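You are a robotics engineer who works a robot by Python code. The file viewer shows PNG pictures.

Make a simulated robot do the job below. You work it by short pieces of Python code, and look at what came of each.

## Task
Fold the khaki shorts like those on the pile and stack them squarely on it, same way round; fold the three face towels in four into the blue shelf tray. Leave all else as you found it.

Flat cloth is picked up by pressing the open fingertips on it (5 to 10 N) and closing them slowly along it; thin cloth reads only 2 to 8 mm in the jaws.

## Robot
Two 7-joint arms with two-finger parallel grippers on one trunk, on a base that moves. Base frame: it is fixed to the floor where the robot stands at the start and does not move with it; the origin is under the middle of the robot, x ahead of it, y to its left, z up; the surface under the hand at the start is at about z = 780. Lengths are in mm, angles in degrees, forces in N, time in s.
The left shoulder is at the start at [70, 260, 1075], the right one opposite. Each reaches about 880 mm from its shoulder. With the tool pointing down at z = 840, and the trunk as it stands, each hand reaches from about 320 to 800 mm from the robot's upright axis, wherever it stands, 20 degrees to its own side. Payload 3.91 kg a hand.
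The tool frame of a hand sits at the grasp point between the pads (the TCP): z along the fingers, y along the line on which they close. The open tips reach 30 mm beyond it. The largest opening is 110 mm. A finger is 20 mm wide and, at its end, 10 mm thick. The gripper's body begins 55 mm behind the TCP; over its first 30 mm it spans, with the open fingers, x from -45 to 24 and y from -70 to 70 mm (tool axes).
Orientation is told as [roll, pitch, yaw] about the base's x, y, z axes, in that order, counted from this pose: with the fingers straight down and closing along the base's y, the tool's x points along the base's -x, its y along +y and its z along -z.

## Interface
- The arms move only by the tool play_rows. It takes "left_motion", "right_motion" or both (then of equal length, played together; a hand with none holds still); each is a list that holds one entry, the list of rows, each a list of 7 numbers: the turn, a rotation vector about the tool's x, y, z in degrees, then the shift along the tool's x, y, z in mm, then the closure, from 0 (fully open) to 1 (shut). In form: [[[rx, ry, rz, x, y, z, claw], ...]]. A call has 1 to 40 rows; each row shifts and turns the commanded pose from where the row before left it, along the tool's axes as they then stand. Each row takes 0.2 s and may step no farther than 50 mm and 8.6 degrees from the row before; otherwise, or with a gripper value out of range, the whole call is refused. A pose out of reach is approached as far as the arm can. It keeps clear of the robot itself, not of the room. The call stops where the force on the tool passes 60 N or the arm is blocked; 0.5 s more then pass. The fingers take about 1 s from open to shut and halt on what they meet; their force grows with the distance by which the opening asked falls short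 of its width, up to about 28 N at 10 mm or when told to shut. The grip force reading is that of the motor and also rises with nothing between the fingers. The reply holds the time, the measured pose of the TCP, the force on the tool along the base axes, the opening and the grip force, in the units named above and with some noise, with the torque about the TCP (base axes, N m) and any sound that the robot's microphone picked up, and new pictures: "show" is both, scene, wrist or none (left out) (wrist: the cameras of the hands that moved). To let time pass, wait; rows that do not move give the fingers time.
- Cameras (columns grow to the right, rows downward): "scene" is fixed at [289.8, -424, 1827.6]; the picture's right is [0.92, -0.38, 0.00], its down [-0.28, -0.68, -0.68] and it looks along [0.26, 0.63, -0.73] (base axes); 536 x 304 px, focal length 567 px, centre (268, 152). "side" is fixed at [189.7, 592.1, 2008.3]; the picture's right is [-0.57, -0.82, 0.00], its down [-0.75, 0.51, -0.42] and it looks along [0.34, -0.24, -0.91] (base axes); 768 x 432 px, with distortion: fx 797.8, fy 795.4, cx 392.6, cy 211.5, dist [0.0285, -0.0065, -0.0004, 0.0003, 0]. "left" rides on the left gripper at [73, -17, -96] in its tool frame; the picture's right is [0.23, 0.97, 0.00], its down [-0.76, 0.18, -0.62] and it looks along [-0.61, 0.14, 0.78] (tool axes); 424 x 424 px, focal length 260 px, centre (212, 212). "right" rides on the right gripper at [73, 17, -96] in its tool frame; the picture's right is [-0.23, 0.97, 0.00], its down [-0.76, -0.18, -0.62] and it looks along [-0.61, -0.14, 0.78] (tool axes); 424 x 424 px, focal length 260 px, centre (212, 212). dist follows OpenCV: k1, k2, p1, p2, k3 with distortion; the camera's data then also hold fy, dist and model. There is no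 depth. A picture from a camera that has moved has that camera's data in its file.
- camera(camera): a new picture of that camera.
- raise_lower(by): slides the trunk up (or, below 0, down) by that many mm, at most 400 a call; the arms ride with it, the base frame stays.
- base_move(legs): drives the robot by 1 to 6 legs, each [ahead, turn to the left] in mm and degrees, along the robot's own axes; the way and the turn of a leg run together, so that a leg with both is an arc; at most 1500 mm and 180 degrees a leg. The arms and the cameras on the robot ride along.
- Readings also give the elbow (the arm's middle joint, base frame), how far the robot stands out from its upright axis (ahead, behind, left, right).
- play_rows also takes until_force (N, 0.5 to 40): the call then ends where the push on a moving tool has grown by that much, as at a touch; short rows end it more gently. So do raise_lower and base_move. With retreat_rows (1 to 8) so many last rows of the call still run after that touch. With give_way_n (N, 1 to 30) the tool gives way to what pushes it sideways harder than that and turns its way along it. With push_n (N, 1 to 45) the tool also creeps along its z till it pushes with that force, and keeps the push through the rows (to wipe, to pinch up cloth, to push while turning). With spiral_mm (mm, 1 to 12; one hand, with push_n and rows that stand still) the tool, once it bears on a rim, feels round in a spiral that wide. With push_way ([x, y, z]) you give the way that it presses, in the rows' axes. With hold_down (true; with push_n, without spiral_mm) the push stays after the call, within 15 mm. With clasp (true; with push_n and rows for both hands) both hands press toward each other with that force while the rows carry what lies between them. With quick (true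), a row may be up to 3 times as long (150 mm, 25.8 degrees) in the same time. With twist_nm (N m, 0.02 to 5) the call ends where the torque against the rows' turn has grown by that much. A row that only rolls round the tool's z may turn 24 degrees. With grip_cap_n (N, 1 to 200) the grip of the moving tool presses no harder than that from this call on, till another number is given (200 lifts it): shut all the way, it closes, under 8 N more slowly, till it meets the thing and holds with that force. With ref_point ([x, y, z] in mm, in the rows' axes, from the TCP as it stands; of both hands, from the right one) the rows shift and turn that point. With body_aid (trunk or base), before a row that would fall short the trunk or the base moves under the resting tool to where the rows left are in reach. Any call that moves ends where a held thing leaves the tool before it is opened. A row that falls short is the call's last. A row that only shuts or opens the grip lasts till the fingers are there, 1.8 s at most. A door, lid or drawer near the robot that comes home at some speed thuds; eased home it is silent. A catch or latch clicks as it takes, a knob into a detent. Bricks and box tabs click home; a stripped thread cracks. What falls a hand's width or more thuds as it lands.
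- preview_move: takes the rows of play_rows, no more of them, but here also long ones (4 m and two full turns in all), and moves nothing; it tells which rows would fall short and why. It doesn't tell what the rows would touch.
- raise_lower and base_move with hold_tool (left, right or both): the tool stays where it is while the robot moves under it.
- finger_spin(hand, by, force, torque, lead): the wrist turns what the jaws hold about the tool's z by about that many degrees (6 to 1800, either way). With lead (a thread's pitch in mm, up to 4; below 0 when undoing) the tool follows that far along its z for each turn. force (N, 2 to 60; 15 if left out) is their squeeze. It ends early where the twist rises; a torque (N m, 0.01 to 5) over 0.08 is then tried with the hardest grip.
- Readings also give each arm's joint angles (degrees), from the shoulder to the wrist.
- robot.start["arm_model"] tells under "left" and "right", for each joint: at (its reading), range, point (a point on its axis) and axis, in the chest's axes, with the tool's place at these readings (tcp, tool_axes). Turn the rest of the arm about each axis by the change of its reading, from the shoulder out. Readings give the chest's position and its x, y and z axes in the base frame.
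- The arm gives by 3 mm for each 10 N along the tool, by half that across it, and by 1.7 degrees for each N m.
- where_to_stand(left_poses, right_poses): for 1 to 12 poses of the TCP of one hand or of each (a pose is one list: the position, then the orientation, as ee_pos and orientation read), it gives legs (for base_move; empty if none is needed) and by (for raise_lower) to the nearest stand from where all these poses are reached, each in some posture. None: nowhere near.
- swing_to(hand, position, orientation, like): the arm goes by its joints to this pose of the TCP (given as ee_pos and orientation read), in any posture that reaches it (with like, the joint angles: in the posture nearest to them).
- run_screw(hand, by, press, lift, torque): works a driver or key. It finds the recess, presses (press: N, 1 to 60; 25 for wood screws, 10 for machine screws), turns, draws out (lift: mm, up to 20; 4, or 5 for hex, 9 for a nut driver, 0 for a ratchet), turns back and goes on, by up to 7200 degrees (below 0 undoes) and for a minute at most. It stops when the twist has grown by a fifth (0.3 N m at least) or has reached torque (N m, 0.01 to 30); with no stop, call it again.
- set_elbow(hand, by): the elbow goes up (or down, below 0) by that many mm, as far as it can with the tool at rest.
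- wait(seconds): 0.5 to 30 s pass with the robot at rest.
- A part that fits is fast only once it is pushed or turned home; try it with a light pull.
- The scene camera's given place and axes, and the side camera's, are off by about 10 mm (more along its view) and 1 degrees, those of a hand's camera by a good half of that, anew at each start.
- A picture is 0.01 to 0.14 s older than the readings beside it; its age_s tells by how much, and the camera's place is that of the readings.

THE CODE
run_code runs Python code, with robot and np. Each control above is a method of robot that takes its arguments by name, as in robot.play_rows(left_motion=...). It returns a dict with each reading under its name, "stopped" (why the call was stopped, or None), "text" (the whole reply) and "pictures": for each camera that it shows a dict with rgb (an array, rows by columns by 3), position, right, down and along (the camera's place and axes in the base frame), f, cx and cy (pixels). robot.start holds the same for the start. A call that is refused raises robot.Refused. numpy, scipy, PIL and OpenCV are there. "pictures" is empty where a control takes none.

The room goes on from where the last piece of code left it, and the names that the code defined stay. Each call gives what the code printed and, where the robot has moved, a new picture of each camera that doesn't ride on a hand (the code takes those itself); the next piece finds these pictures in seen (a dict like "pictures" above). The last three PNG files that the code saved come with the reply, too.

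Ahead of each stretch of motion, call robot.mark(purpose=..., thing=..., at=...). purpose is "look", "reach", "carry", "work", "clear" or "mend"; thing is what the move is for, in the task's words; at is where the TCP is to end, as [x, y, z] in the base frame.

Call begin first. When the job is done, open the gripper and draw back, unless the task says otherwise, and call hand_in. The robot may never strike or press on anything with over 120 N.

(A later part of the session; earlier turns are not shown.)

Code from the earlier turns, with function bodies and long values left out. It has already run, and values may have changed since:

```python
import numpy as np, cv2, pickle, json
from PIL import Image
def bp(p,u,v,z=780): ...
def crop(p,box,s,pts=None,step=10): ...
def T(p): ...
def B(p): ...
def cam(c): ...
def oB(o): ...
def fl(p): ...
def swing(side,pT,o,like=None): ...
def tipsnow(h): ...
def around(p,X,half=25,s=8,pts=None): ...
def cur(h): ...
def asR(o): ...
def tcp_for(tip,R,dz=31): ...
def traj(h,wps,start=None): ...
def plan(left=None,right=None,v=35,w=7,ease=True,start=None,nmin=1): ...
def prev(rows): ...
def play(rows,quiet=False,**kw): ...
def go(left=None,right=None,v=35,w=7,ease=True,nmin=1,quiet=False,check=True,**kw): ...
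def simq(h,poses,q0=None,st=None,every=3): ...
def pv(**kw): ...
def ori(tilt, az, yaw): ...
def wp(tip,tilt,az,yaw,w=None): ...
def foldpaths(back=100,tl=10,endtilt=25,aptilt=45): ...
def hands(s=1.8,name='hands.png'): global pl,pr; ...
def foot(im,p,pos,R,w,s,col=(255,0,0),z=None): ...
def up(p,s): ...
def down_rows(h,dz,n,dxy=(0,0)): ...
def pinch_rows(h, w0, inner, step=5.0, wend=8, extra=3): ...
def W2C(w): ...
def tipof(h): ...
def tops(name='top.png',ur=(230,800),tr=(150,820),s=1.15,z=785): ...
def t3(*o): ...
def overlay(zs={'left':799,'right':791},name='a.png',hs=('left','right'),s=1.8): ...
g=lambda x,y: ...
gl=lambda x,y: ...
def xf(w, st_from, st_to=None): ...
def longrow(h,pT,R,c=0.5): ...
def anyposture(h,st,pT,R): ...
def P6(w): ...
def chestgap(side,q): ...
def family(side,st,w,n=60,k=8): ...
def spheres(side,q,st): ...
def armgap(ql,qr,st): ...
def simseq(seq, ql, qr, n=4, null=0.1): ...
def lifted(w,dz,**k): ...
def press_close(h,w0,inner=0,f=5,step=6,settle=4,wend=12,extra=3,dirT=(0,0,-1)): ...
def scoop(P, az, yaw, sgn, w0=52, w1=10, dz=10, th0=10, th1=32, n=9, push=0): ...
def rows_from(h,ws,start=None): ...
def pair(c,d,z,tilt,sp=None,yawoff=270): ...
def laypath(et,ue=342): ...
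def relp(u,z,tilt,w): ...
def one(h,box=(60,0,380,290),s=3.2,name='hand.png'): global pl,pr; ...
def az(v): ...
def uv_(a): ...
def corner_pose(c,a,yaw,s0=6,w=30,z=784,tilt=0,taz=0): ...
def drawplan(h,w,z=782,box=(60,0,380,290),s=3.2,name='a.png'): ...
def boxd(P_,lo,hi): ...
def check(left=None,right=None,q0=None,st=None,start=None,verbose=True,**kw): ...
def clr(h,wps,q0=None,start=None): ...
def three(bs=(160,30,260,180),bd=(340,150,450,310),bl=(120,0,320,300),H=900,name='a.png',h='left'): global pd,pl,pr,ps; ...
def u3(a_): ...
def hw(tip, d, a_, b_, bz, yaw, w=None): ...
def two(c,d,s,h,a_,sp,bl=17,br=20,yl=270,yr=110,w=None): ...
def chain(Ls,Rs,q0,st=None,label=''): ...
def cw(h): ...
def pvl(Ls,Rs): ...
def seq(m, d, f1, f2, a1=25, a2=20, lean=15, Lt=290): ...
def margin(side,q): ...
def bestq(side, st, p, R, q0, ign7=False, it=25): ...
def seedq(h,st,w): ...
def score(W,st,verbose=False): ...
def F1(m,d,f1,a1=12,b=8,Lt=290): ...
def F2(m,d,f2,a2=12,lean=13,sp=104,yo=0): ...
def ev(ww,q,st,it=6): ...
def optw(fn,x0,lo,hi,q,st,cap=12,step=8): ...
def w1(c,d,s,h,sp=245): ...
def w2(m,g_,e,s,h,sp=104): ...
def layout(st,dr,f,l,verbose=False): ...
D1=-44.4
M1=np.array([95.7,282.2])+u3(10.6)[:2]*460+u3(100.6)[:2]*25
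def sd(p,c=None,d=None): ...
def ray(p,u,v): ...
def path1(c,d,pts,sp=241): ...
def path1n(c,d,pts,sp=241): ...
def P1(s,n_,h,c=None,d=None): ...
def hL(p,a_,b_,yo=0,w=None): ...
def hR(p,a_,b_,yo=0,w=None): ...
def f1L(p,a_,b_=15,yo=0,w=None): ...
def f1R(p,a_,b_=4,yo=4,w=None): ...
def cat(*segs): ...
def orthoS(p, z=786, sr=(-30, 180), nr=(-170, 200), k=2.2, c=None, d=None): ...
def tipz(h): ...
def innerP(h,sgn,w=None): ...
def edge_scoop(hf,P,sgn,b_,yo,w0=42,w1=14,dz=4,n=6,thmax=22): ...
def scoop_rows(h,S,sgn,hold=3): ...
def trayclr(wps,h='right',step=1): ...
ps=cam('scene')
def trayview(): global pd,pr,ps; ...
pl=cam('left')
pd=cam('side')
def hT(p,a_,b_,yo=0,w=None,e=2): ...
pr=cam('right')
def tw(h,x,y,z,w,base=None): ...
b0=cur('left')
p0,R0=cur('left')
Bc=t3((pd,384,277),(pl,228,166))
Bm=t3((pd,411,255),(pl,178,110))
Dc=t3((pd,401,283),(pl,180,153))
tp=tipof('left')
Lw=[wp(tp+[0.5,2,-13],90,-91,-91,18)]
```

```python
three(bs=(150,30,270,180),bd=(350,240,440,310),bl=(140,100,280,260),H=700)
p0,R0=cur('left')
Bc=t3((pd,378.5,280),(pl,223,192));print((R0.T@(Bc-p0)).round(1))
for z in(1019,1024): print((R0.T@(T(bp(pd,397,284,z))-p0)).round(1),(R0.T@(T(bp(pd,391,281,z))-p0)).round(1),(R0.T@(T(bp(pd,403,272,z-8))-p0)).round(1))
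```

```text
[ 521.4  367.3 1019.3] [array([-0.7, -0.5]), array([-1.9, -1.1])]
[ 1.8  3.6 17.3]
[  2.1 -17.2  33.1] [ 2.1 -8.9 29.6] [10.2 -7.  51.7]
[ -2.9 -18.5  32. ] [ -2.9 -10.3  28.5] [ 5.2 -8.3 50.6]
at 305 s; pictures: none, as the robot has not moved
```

```python
tp=tipof('left')
Lw=[wp(tp+[6,1,1],90,-96,-96,18),wp(tp+[4,-15,6],90,-102,-102,18)]
go(left=Lw,v=6,w=3)
three(bs=(150,30,270,180),bd=(350,230,440,310),bl=(140,100,280,260),H=700)
```

```text
t=306.9 stop=None
 left: T[ 527.9  368.5 1026.9] o[-74.6 -89.8 -27.3] F[-0.4  1.3  0.2] w=17.7 g=0.1 q=[  86.   36. -104.  108.    8.   41.   80.] el=[ 399.  807. 1098.]
 right: T[ 524.3  285.5 1272.9] o[-22.3 -38.9  72.9] F[ 0.1 -0.8  0.1] w=4.0 g=27.8 q=[152.  27. -90. 121. -67.  19. 145.] el=[ 403.  -71. 1435.]
 base T[ 95.7 282.2] h=10.6 chest z=1125.2
 EXTRA: left joints allow a turn about the tool's z of: [260.0, -100.0]
at 307 s; pictures: scene, side, a.png
```

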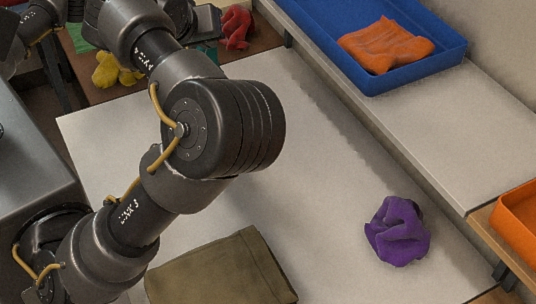

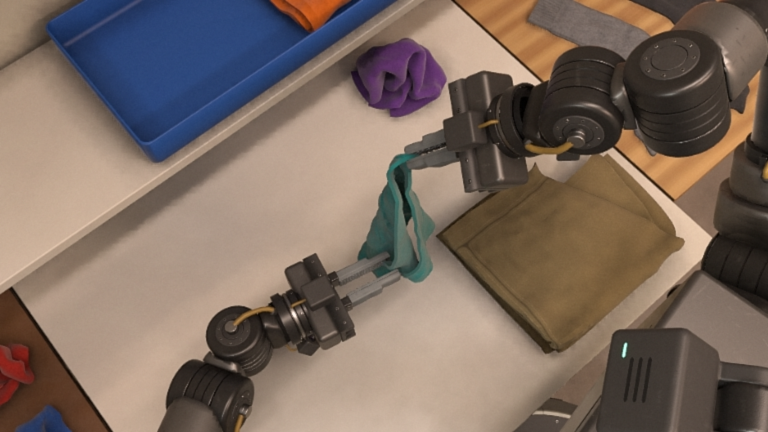

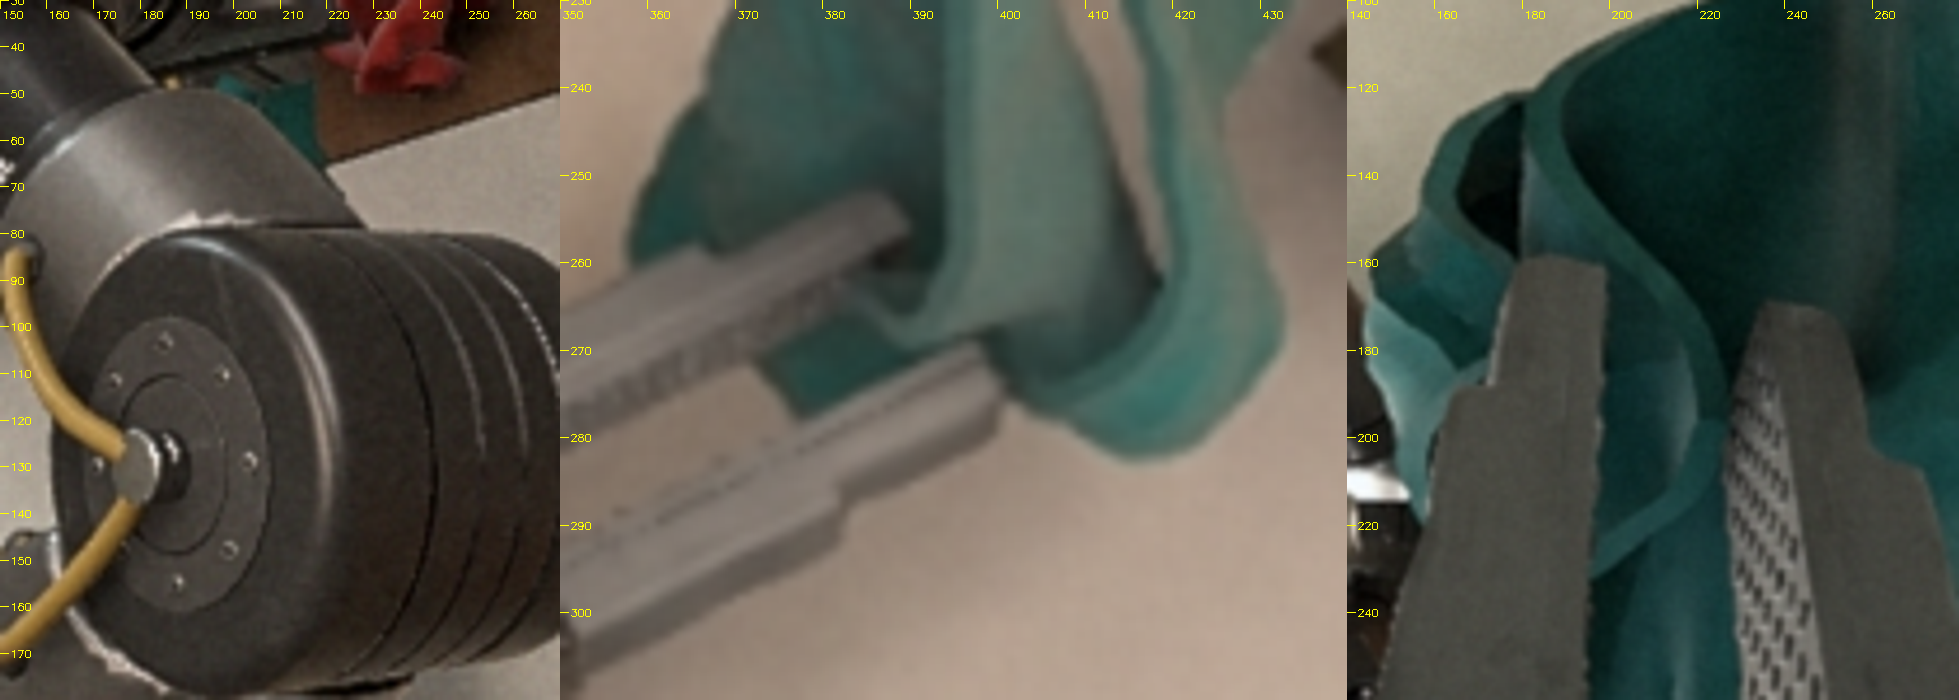

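```python
robot.mark(purpose='reach',thing='second corner of the teal face towel',at=fl(B(cur('left')[0])))
r=play({'left':[[0,-0.0,0,0,-3,1,W2C(11)],[0,0,0,0,-3,1,1.0],[0,0,0,0,-1,0,1.0],[0,0,0,0,0,0,1.0]]})
three(bs=(150,30,270,180),bd=(350,230,440,310),bl=(140,100,280,260),H=700)
print(tipof('left'),tipof('right'),np.linalg.norm(tipof('left')-tipof('right')))
```

```text
t=308.1 stop=None
 left: T[ 520.5  368.4 1026.7] o[-78.4 -89.8 -23.5] F[-0.2  1.  -0.1] w=2.9 g=27.9 q=[  86.   37. -104.  110.    8.   40.   80.] el=[ 397.  810. 1098.]
 right: T[ 524.2  285.6 1273. ] o[-22.3 -38.9  73. ] F[ 0.1 -0.5  0.3] w=4.0 g=27.8 q=[152.  27. -90. 121. -67.  19. 145.] el=[ 403.  -71. 1435.]
 base T[ 95.7 282.2] h=10.6 chest z=1125.2
 EXTRA: left joints allow a turn about the tool's z of: [260.0, -100.0]
[ 514.1  338.1 1026.7] [ 540.7  299.4 1250.7] 228.87601848139195
at 309 s; pictures: scene, side, a.png
```

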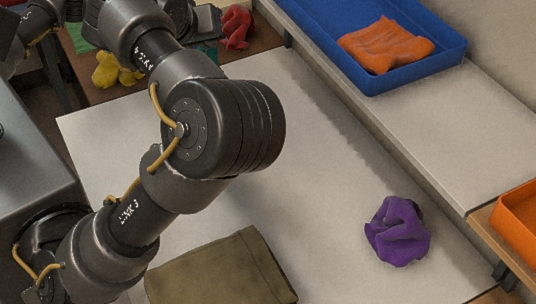

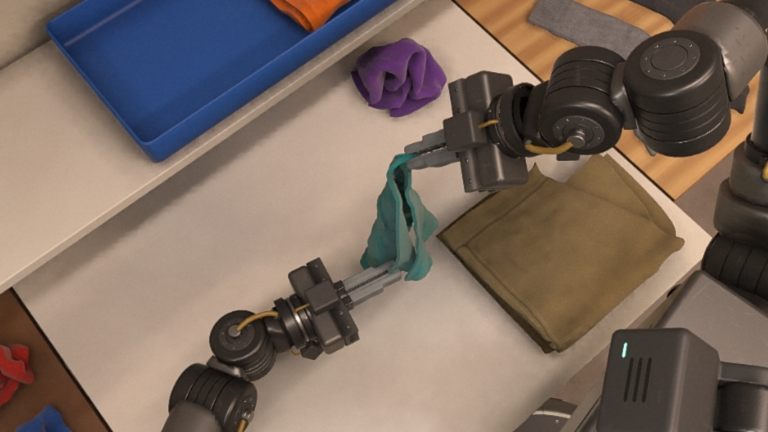

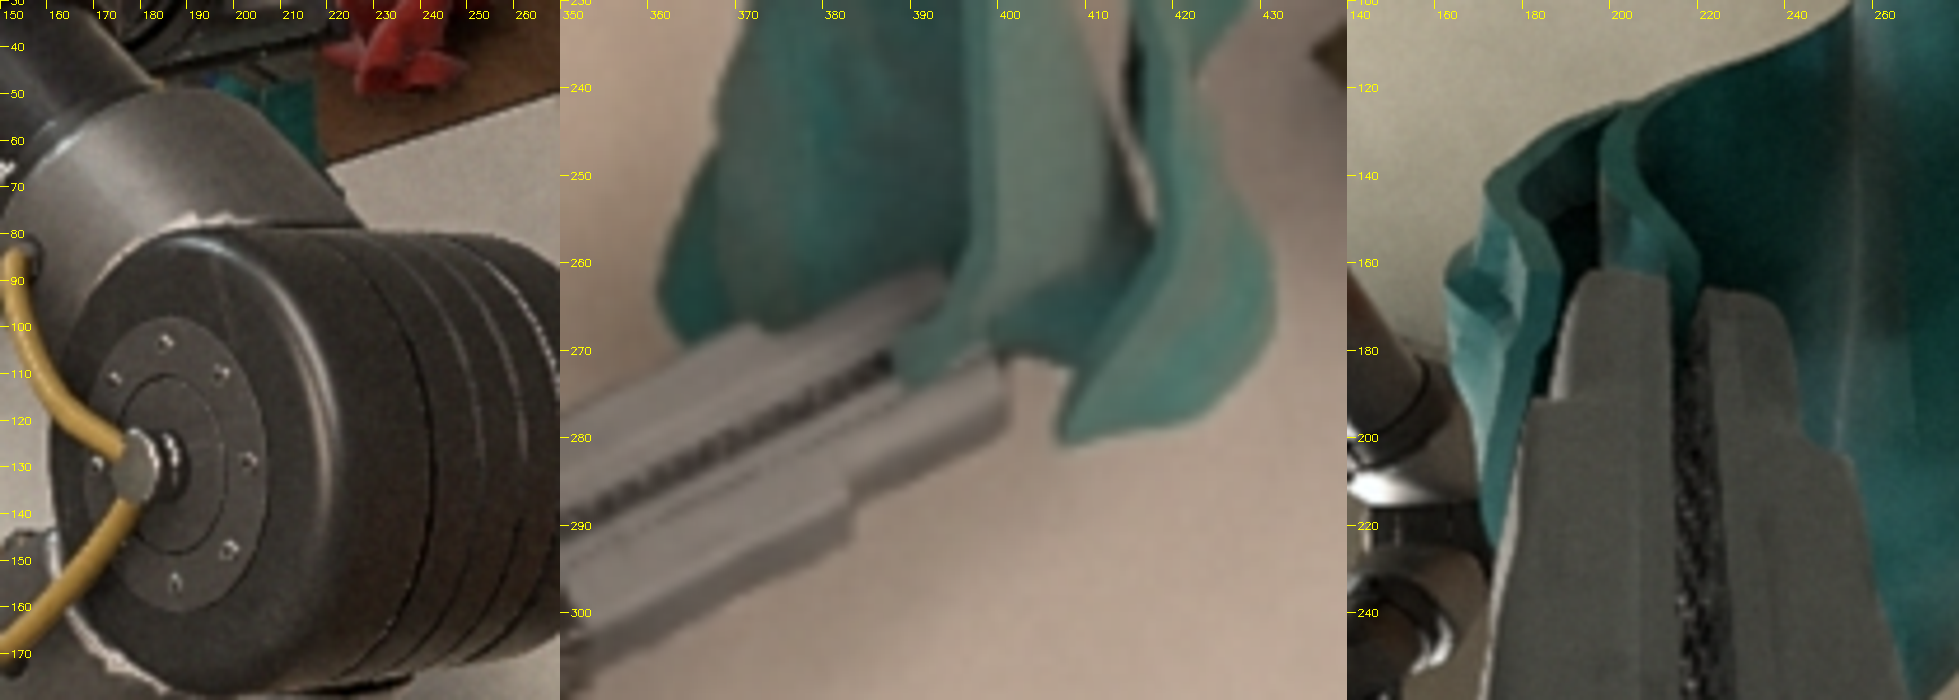

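```python
C1=M1-u3(D1)[:2]*72+u3(D1+90)[:2]*12
S0=w1(C1,D1,0,320,230)([0,6,15,10,0,8])
Lw=[wp([535,405,1078],60,-110,-110),wp([562,480,1100],33,-124,-124),S0[0]]
Rw=[wp([505,315,1225],36,42,68),wp([452,348,1150],20,35,72),S0[1]]
qq=check(left=Lw,right=Rw);print(pv(left=Lw,right=Rw))
rows,poses=plan(Lw,Rw)
print([round(np.linalg.norm((a_+Ra_[:,2]*30)-(b_+Rb_[:,2]*30))) for a_,Ra_,b_,Rb_ in zip(*poses['left'],*poses['right'])])
robot.mark(purpose='work',thing='teal face towel: spread it between both hands',at=fl(B(S0[0][0])))
go(left=Lw,right=Rw,v=24,w=6)
hands()
```

```text
n 15 err 0.0 armgap 146.0 @ 14 shelf L/R [ 75. 189.] table [148. 312.] 
 qL [ 142.   10. -142.   85.  -48.   69.   20.] qR [144.  -0. -89. 117. -67.  37. 153.]
every row is in reach
[230, 225, 214, 200, 188, 179, 173, 168, 165, 169, 180, 194, 210, 224, 230]
t=313.3 stop=None
 left: T[ 586.5  538.2 1130.4] o[  -0.1  -15.1 -134.4] F[-0.6  0.5  0.2] w=2.9 g=27.7 q=[ 143.   10. -144.   86.  -43.   69.   23.] el=[ 352.  640. 1413.]
 right: T[ 413.8  367.  1129.4] o[-10.3  -6.   74.7] F[ 0.1 -0.2 -0.2] w=3.9 g=27.7 q=[146.  -0. -90. 118. -64.  37. 154.] el=[ 417.  112. 1438.]
 base T[ 95.7 282.2] h=10.6 chest z=1125.4
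 EXTRA: left joints allow a turn about the tool's z of: [190.0, -170.0] | right joints allow a turn about the tool's z of: [20.0, -330.0]
at 314 s; pictures: scene, side, hands.png
```

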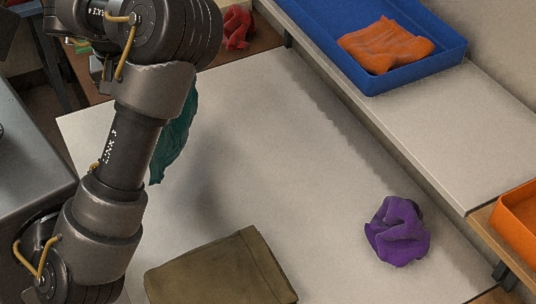

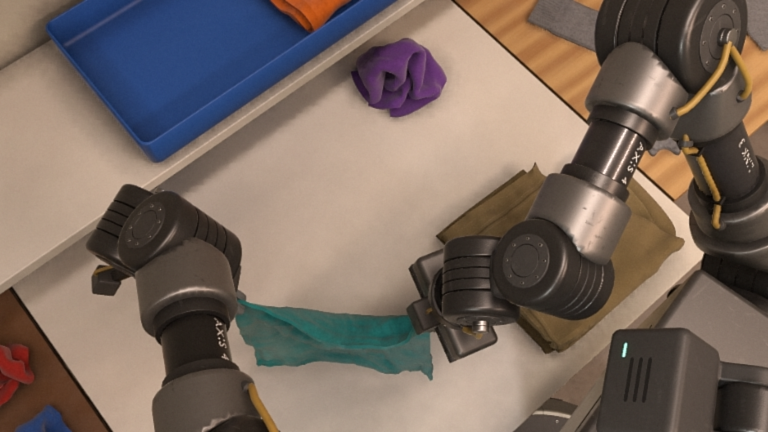

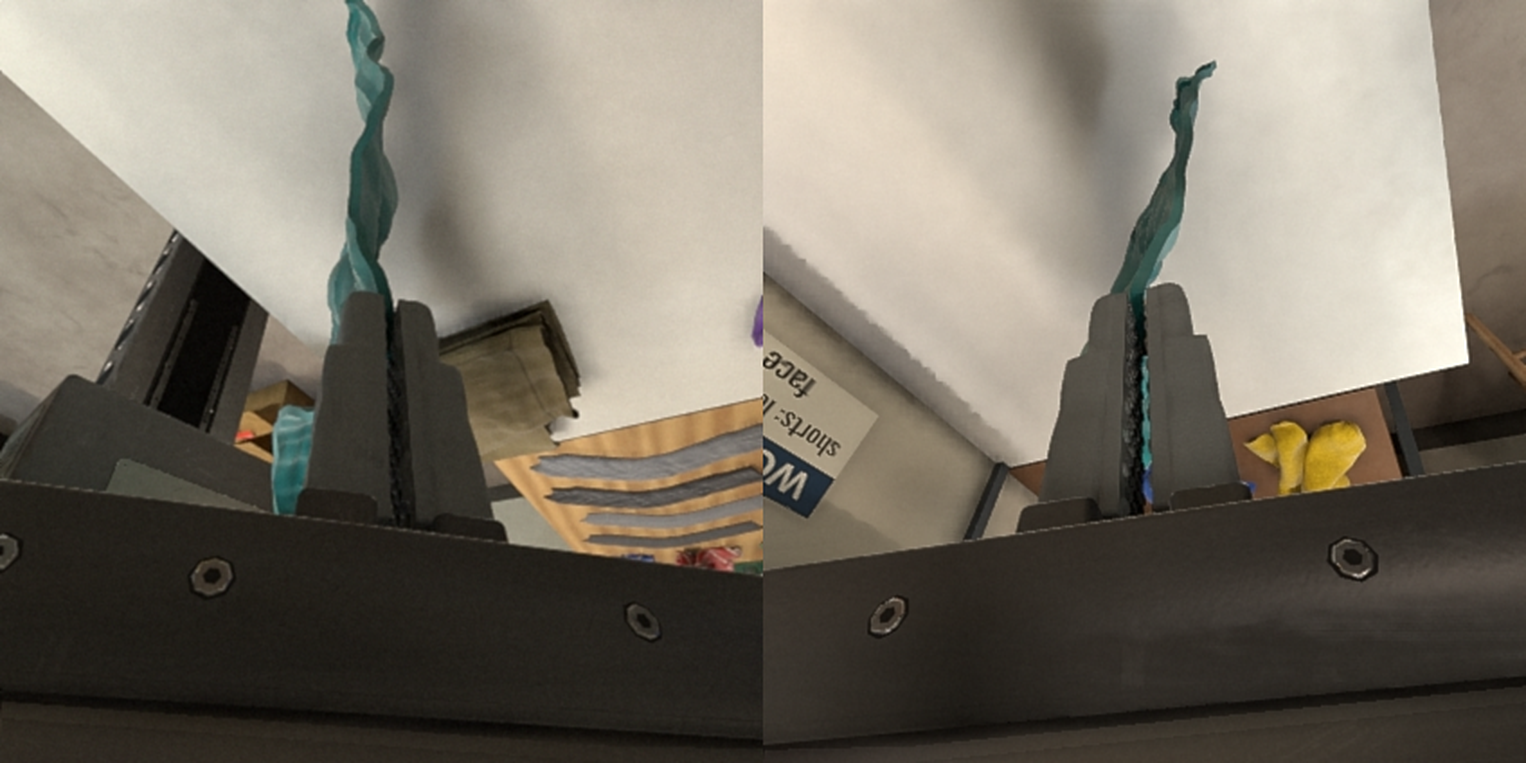

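```python
three(bs=(130,70,220,200),bd=(220,270,460,400),bl=(150,0,280,200),H=560,h='right')
print(tipof('left'),tipof('right'),sd(tipof('left')),sd(tipof('right')))
```

```text
[ 580.8  532.5 1100.5] [ 420.   368.7 1099.1] [  0.1 115.1] [  -0.2 -114.5]
at 316 s; pictures: a.png
```

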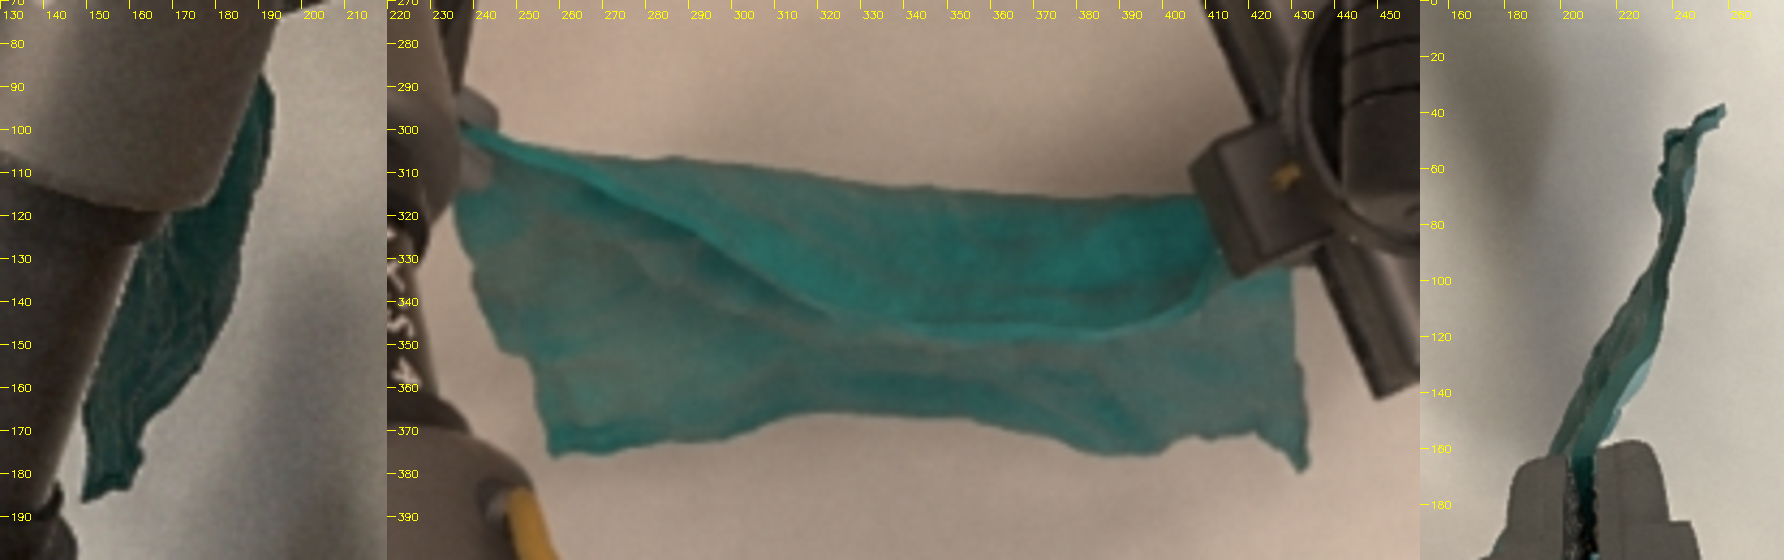

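```python
Dn=t3((pd,433,379),(ps,149,186),(pr,258,38));print(sd(Dn))
Df=T(bp(pd,258,376,Dn[2]));print(Df,sd(Df),np.linalg.norm(Df-Dn))
pts=[(237,300),(265,310),(290,323),(320,341),(350,348),(385,347),(405,340),(414,328)];zs=[1105,1100,1092,1085,1082,1085,1092,1100]
Q_=np.array([T(bp(pd,*p,z)) for p,z in zip(pts,zs)]);print([sd(q).tolist() for q in Q_],np.linalg.norm(np.diff(Q_,axis=0),axis=1).sum())
```

```text
[396.9 369.2 858.6] [array([ 0.5, -0.3]), array([-0.4,  0.4]), array([-0.7,  1.6])]
[ -17.  -130.3]
[564.3 562.2 858.6] [-32.4 124.8] 255.52998252363295
[[5.1, 116.8], [-3.3, 82.6], [-14.7, 52.0], [-32.1, 14.5], [-37.2, -21.8], [-33.5, -63.5], [-25.1, -86.7], [-11.9, -96.4]] 233.71238329831917
at 316 s; pictures: none, as the robot has not moved
```

```python
Lw=[f1L(P1(8,121,284),2),f1L(P1(42,122,238),5),f1L(P1(155,122,132),12,13)]
Rw=[f1R(P1(8,-121,266),5,10,8),f1R(P1(42,-122,220),3,10,6),f1R(P1(155,-122,114),-4,7,3)]
qq=check(left=Lw,right=Rw);print(pv(left=Lw,right=Rw))
```

```text
n 11 err 0.0 armgap 144.0 @ 0 shelf L/R [-13. 144.] table [123. 110.] 
 qL [ 110.    5. -122.   68.  -52.   40.   17.] qR [ 115.   20. -111.  129.  -60.    6.  140.]
every row is in reach
at 316 s; pictures: scene, side
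```

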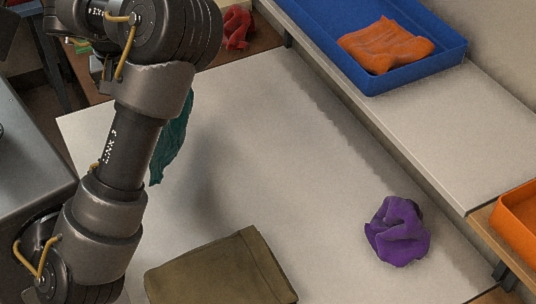

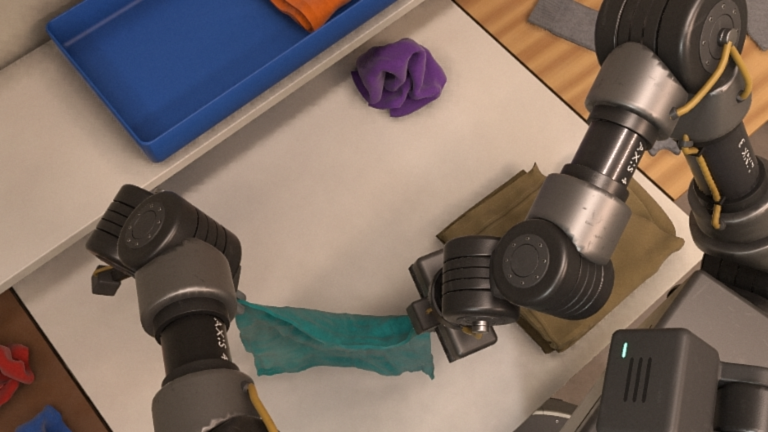

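```python
Lw=[f1L(P1(6,121,284),4),f1L(P1(40,122,238),9,14),f1L(P1(152,122,132),21,10)]
Rw=[f1R(P1(6,-121,266),5,10,8),f1R(P1(40,-122,220),3,10,6),f1R(P1(152,-122,114),-2,7,3)]
qq=check(left=Lw,right=Rw)
robot.mark(purpose='work',thing='teal face towel: lay its lower half on the table',at=fl(B(Lw[-1][0])))
go(left=Lw,right=Rw,v=20,w=6)
hands()
pd=cam('side');Image.fromarray(crop(pd,(220,220,470,400),4.5,step=20)).save('a.png')
```

```text
n 11 err 0.0 armgap 144.0 @ 0 shelf L/R [ 20. 148.] table [119. 111.] 
 qL [ 110.   14. -117.   81.  -46.   26.   21.] qR [ 116.   18. -111.  129.  -61.    6.  142.]
t=319.9 stop=None
 left: T[690.6 442.8 940.1] o[  21.4   -9.4 -138.2] F[-1.1  1.   0.2] w=2.9 g=28.0 q=[ 112.   13. -121.   83.  -41.   27.   23.] el=[ 456.  675. 1249.]
 right: T[520.8 252.8 924.7] o[-1.  -7.4 68.2] F[ 0.2 -0.4 -0.5] w=3.9 g=28.1 q=[ 117.   18. -112.  130.  -60.    5.  143.] el=[ 559.   12. 1282.]
 base T[ 95.7 282.2] h=10.6 chest z=1125.3
 EXTRA: left joints allow a turn about the tool's z of: [210.0, -170.0] | right joints allow a turn about the tool's z of: [30.0, -310.0]
at 320 s; pictures: scene, side, hands.png, a.png
```

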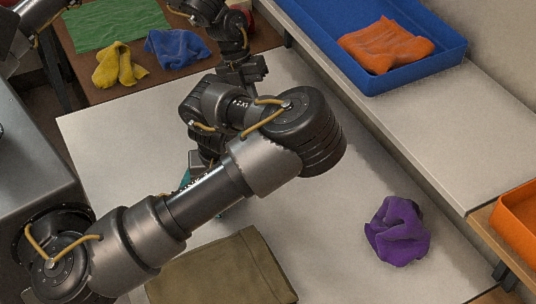

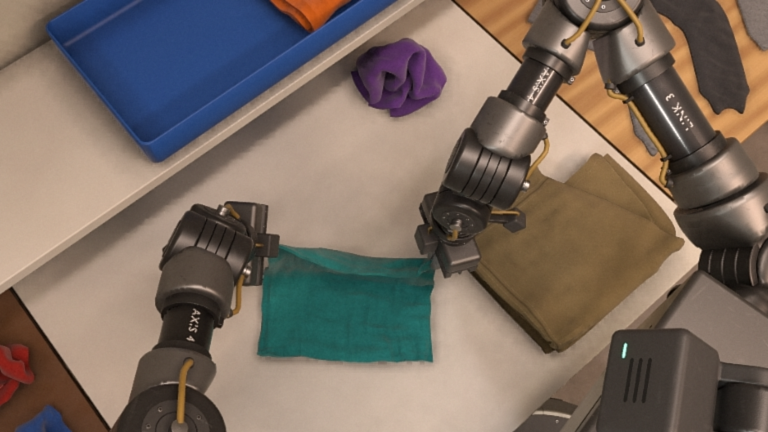

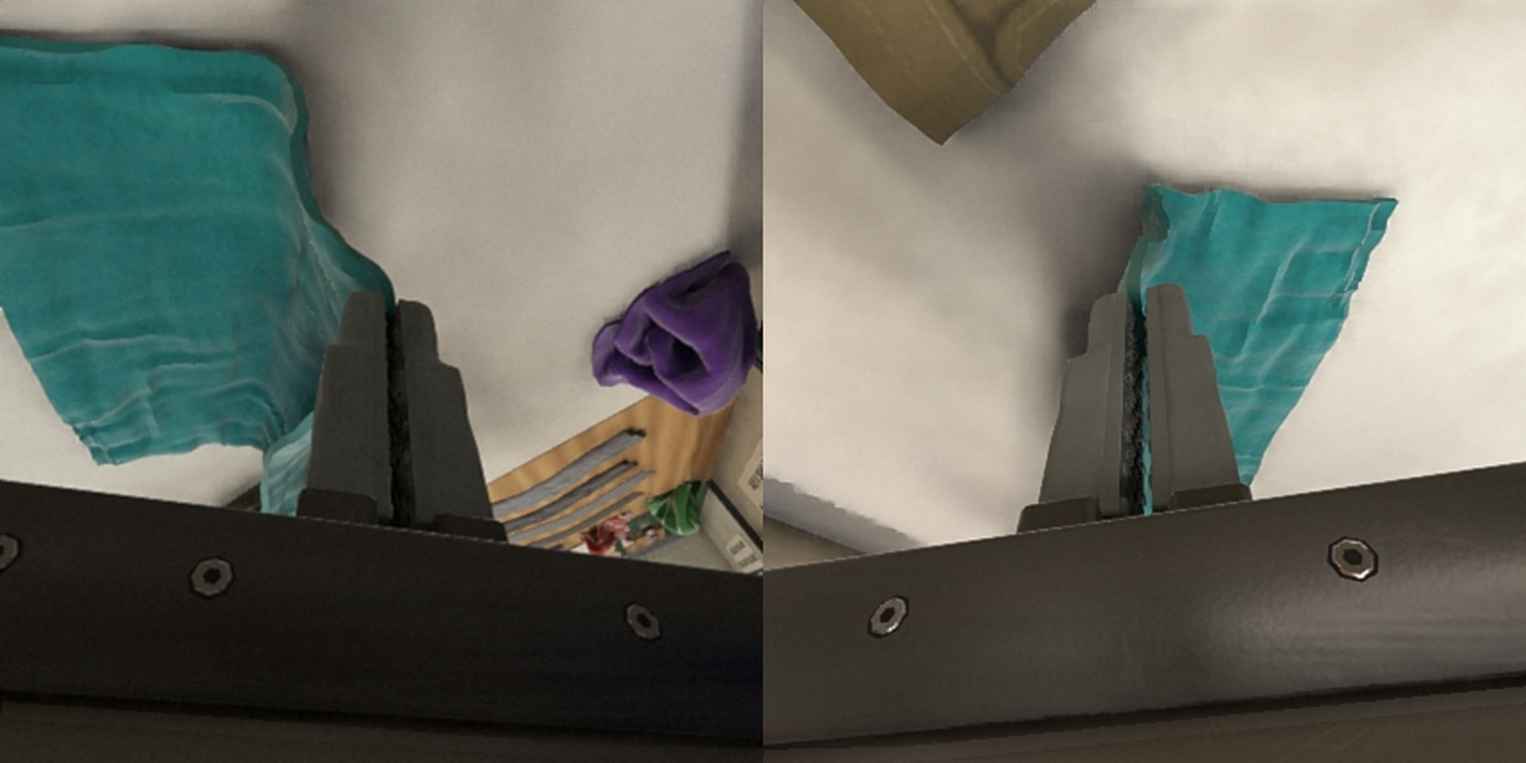

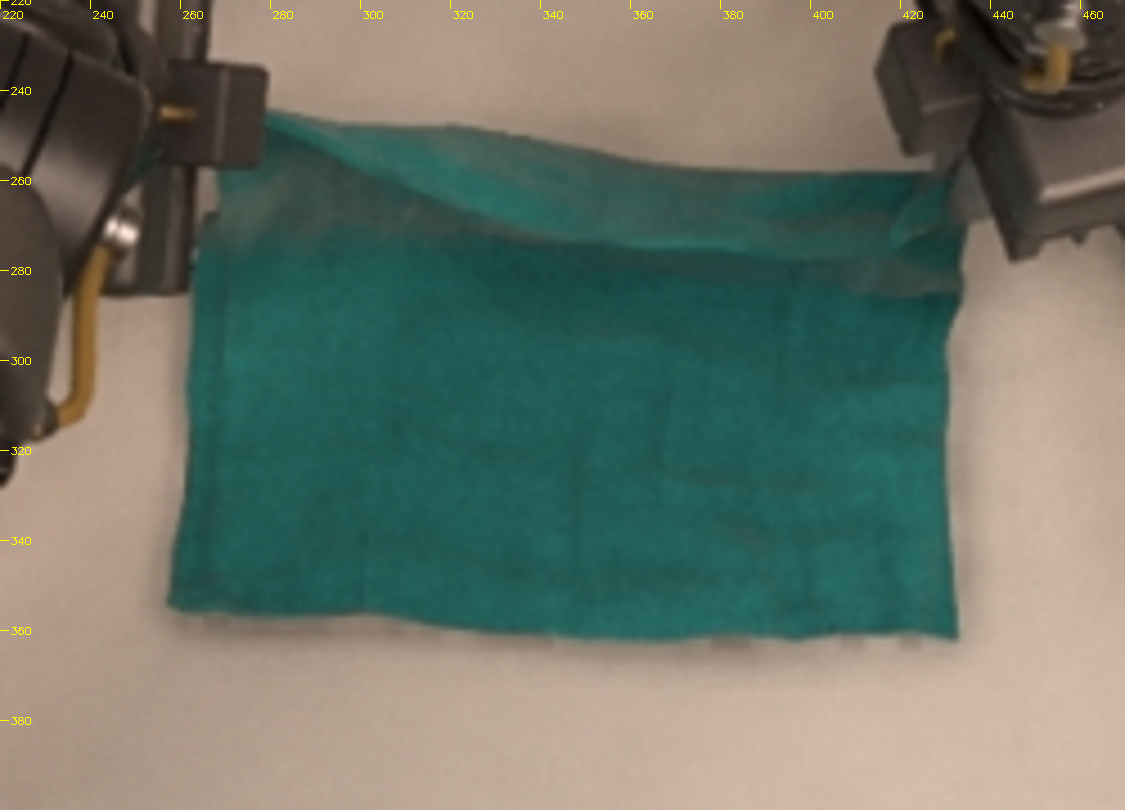

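```python
X_=t3((pd,433,361.5),(pr,*g(1397,200)),(pl,*gl(98,463)));print(sd(X_))
for nm,X_ in(('sideL',bp(pd,257.5,354.5,784)),('L edge',bp(pl,*gl(200,42),784)),('L edge2',bp(pd,262,300,784)),('R edge',bp(pd,431,310,784)),('mid',bp(pd,350,361,784))): print(nm,sd(T(X_)))
```

```text
[425.2 339.6 787.7] [array([0.7, 1.1]), array([-0.7,  1.8]), array([ 1.3, -0.2])]
[  23.9 -131.6]
sideL [ 16.5 144.6]
L edge [113.1 151.4]
L edge2 [105.7 150.5]
R edge [ 109.7 -122.5]
mid [17.2 -1.1]
at 320 s; pictures: none, as the robot has not moved
```

```python
Lw=[f1L(P1(108,123,114),20,12),f1L(P1(62,124,68),20,14),f1L(P1(35,125,17),22,15)]
Rw=[f1R(P1(117,-121,98),3,6,3),f1R(P1(80,-120,60),8,5,4),f1R(P1(57,-119,17),13,4,4)]
qq=check(left=Lw,right=Rw);print(pv(left=Lw,right=Rw))
robot.mark(purpose='work',thing='teal face towel: first fold, edge on edge',at=fl(B(Lw[-1][0])))
go(left=Lw,right=Rw,v=18,w=6)
hands()
```

```text
n 8 err 0.0 armgap 165.0 @ 7 shelf L/R [ 20. 148.] table [4. 8.] 
 qL [  97.   32. -116.   96.  -43.   15.   10.] qR [ 107.  -14. -116.  122.  -69.   -3.  163.]
every row is in reach
t=323.0 stop=None
 left: T[610.1 529.6 824.7] o[  22.7  -13.5 -139.8] F[-0.5  0.7  0.4] w=2.9 g=28.2 q=[ 101.   30. -124.   98.  -36.   16.   14.] el=[ 421.  777. 1175.]
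 right: T[450.6 328.8 827.8] o[-13.4   1.7  69.9] F[ 0.4 -0.2  0.1] w=3.8 g=27.9 q=[ 108.  -15. -117.  122.  -67.   -3.  164.] el=[ 531.  224. 1224.]
 base T[ 95.7 282.2] h=10.6 chest z=1125.7
 EXTRA: left joints allow a turn about the tool's z of: [190.0, -170.0] | right joints allow a turn about the tool's z of: [10.0, -310.0]
at 323 s; pictures: scene, side, hands.png
```

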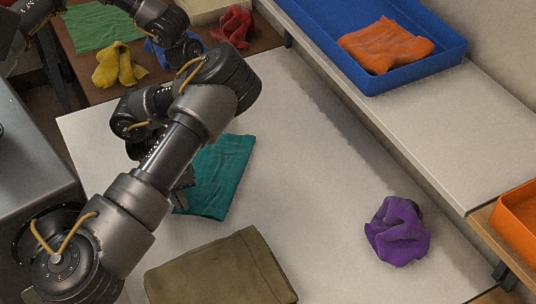

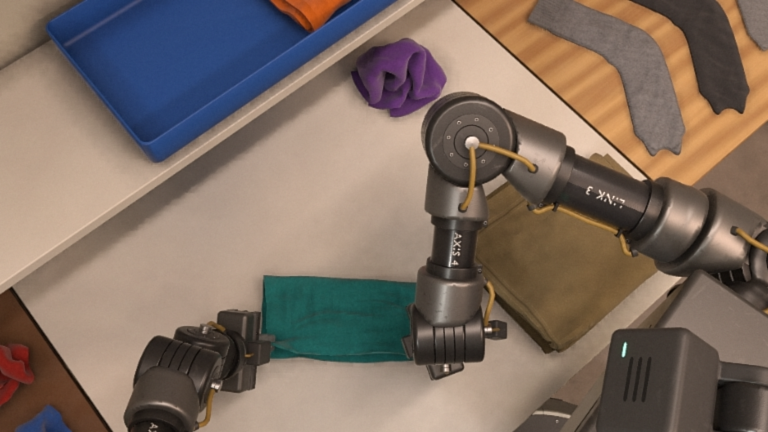

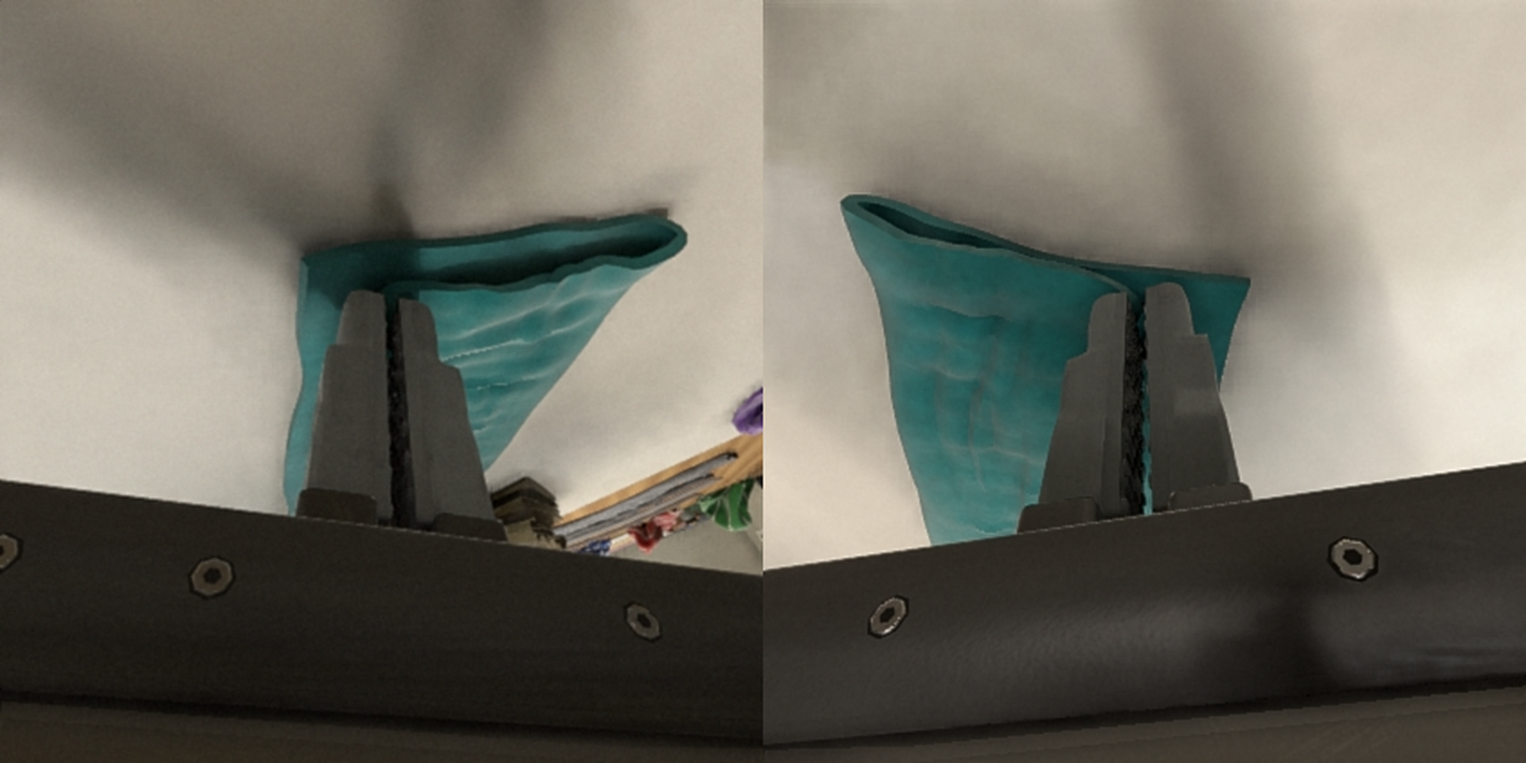

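```python
for nm,p,uv,z in(('L low corner',pl,gl(303,259),784),('L bend',pl,gl(388,286),797),('L top edge',pl,gl(520,285),792),('L low edge',pl,gl(520,236),783),('L fold',pl,gl(686,238),788),('R low corner',pr,g(1250,279),785),('R bend',pr,g(1130,290),795),('R top edge',pr,g(1040,257),790),('R fold',pr,g(842,203),788)): print(nm,sd(T(bp(p,*uv,z))))
print(sd(tipof('left')),sd(tipof('right')))
```

```text
L low corner [ 10.5 140.1]
L bend [ 31.9 140.4]
L top edge [ 86. 131.]
L low edge [ 83.4 144.6]
L fold [158.5 145.1]
R low corner [  28.7 -135.7]
R bend [  62.3 -125.9]
R top edge [  93.  -124.8]
R fold [ 161.6 -121.3]
[ 34.4 125.8] [  56.5 -119.4]
at 323 s; pictures: none, as the robot has not moved
```

```python
La=[f1L(P1(33,127,15),21,w=8),f1L(P1(25,127,15),17,w=24),f1L(P1(10,127,15),12,w=28)]
Ra=[f1R(P1(57,-121,14),13,w=8),f1R(P1(49,-122,13),12,w=24),f1R(P1(28,-123,13),10,w=28)]
Lb=[f1L(P1(2,122,45),12,12,10,w=32),hL(P1(25,15,80),4,8,-45,38),hL(P1(46,-116,62),6,5,0,42)]
Rb=[f1R(P1(26,-124,45),8,4,10,w=32),hR(P1(102,-115,75),3,14,-25,38),hR(P1(143,-106,62),10,15,3,42)]
r1=cat((La,Ra,dict(v=8,ease=False,nmin=6)),(Lb,Rb,dict(v=35)))
qq=check(left=La+Lb,right=Ra+Rb);t_=prev(r1);assert 'every row' in t_
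robot.mark(purpose='clear',thing='teal face towel corners',at=fl(B(La[-1][0])))
play({h:r1[h][:6] for h in r1},quiet=True)
robot.mark(purpose='reach',thing='short end of the half-folded teal face towel',at=fl(B(Lb[-1][0])))
play({h:r1[h][6:] for h in r1})
hands()
ps,pd=cam('scene'),cam('side')
Image.fromarray(np.vstack([np.hstack([orthoS(pl),orthoS(pr)]),np.hstack([orthoS(ps),orthoS(pd)])])).save('a.png')
```

```text
n 19 err 0.0 armgap 34.0 @ 16 shelf L/R [104. 102.] table [2. 4.] 
 qL [ 109.   -8. -107.  123.  -68.   -1.  164.] qR [ 102.   27. -108.  124.  -56.    1.   57.]
22 rows; every row is in reach
t=328.6 stop=None
 left: T[447.8 334.8 873.9] o[  5.9  -4.9 -45.1] F[-0.7  0.5  0.3] w=40.6 g=0.1 q=[ 111.   -9. -109.  123.  -65.   -0.  165.] el=[ 478.  527. 1249.]
 right: T[530.8 265.2 871.1] o[-10.7 -14.3 141.2] F[-0.3 -1.   0.2] w=41.5 g=0.0 q=[ 106.   25. -114.  124.  -50.    2.   58.] el=[ 577.  -30. 1213.]
 base T[ 95.7 282.2] h=10.6 chest z=1125.7
 EXTRA: left joints allow a turn about the tool's z of: [340.0, 0.0] | right joints allow a turn about the tool's z of: [110.0, -230.0]
at 329 s; pictures: scene, side, hands.png, a.png
```

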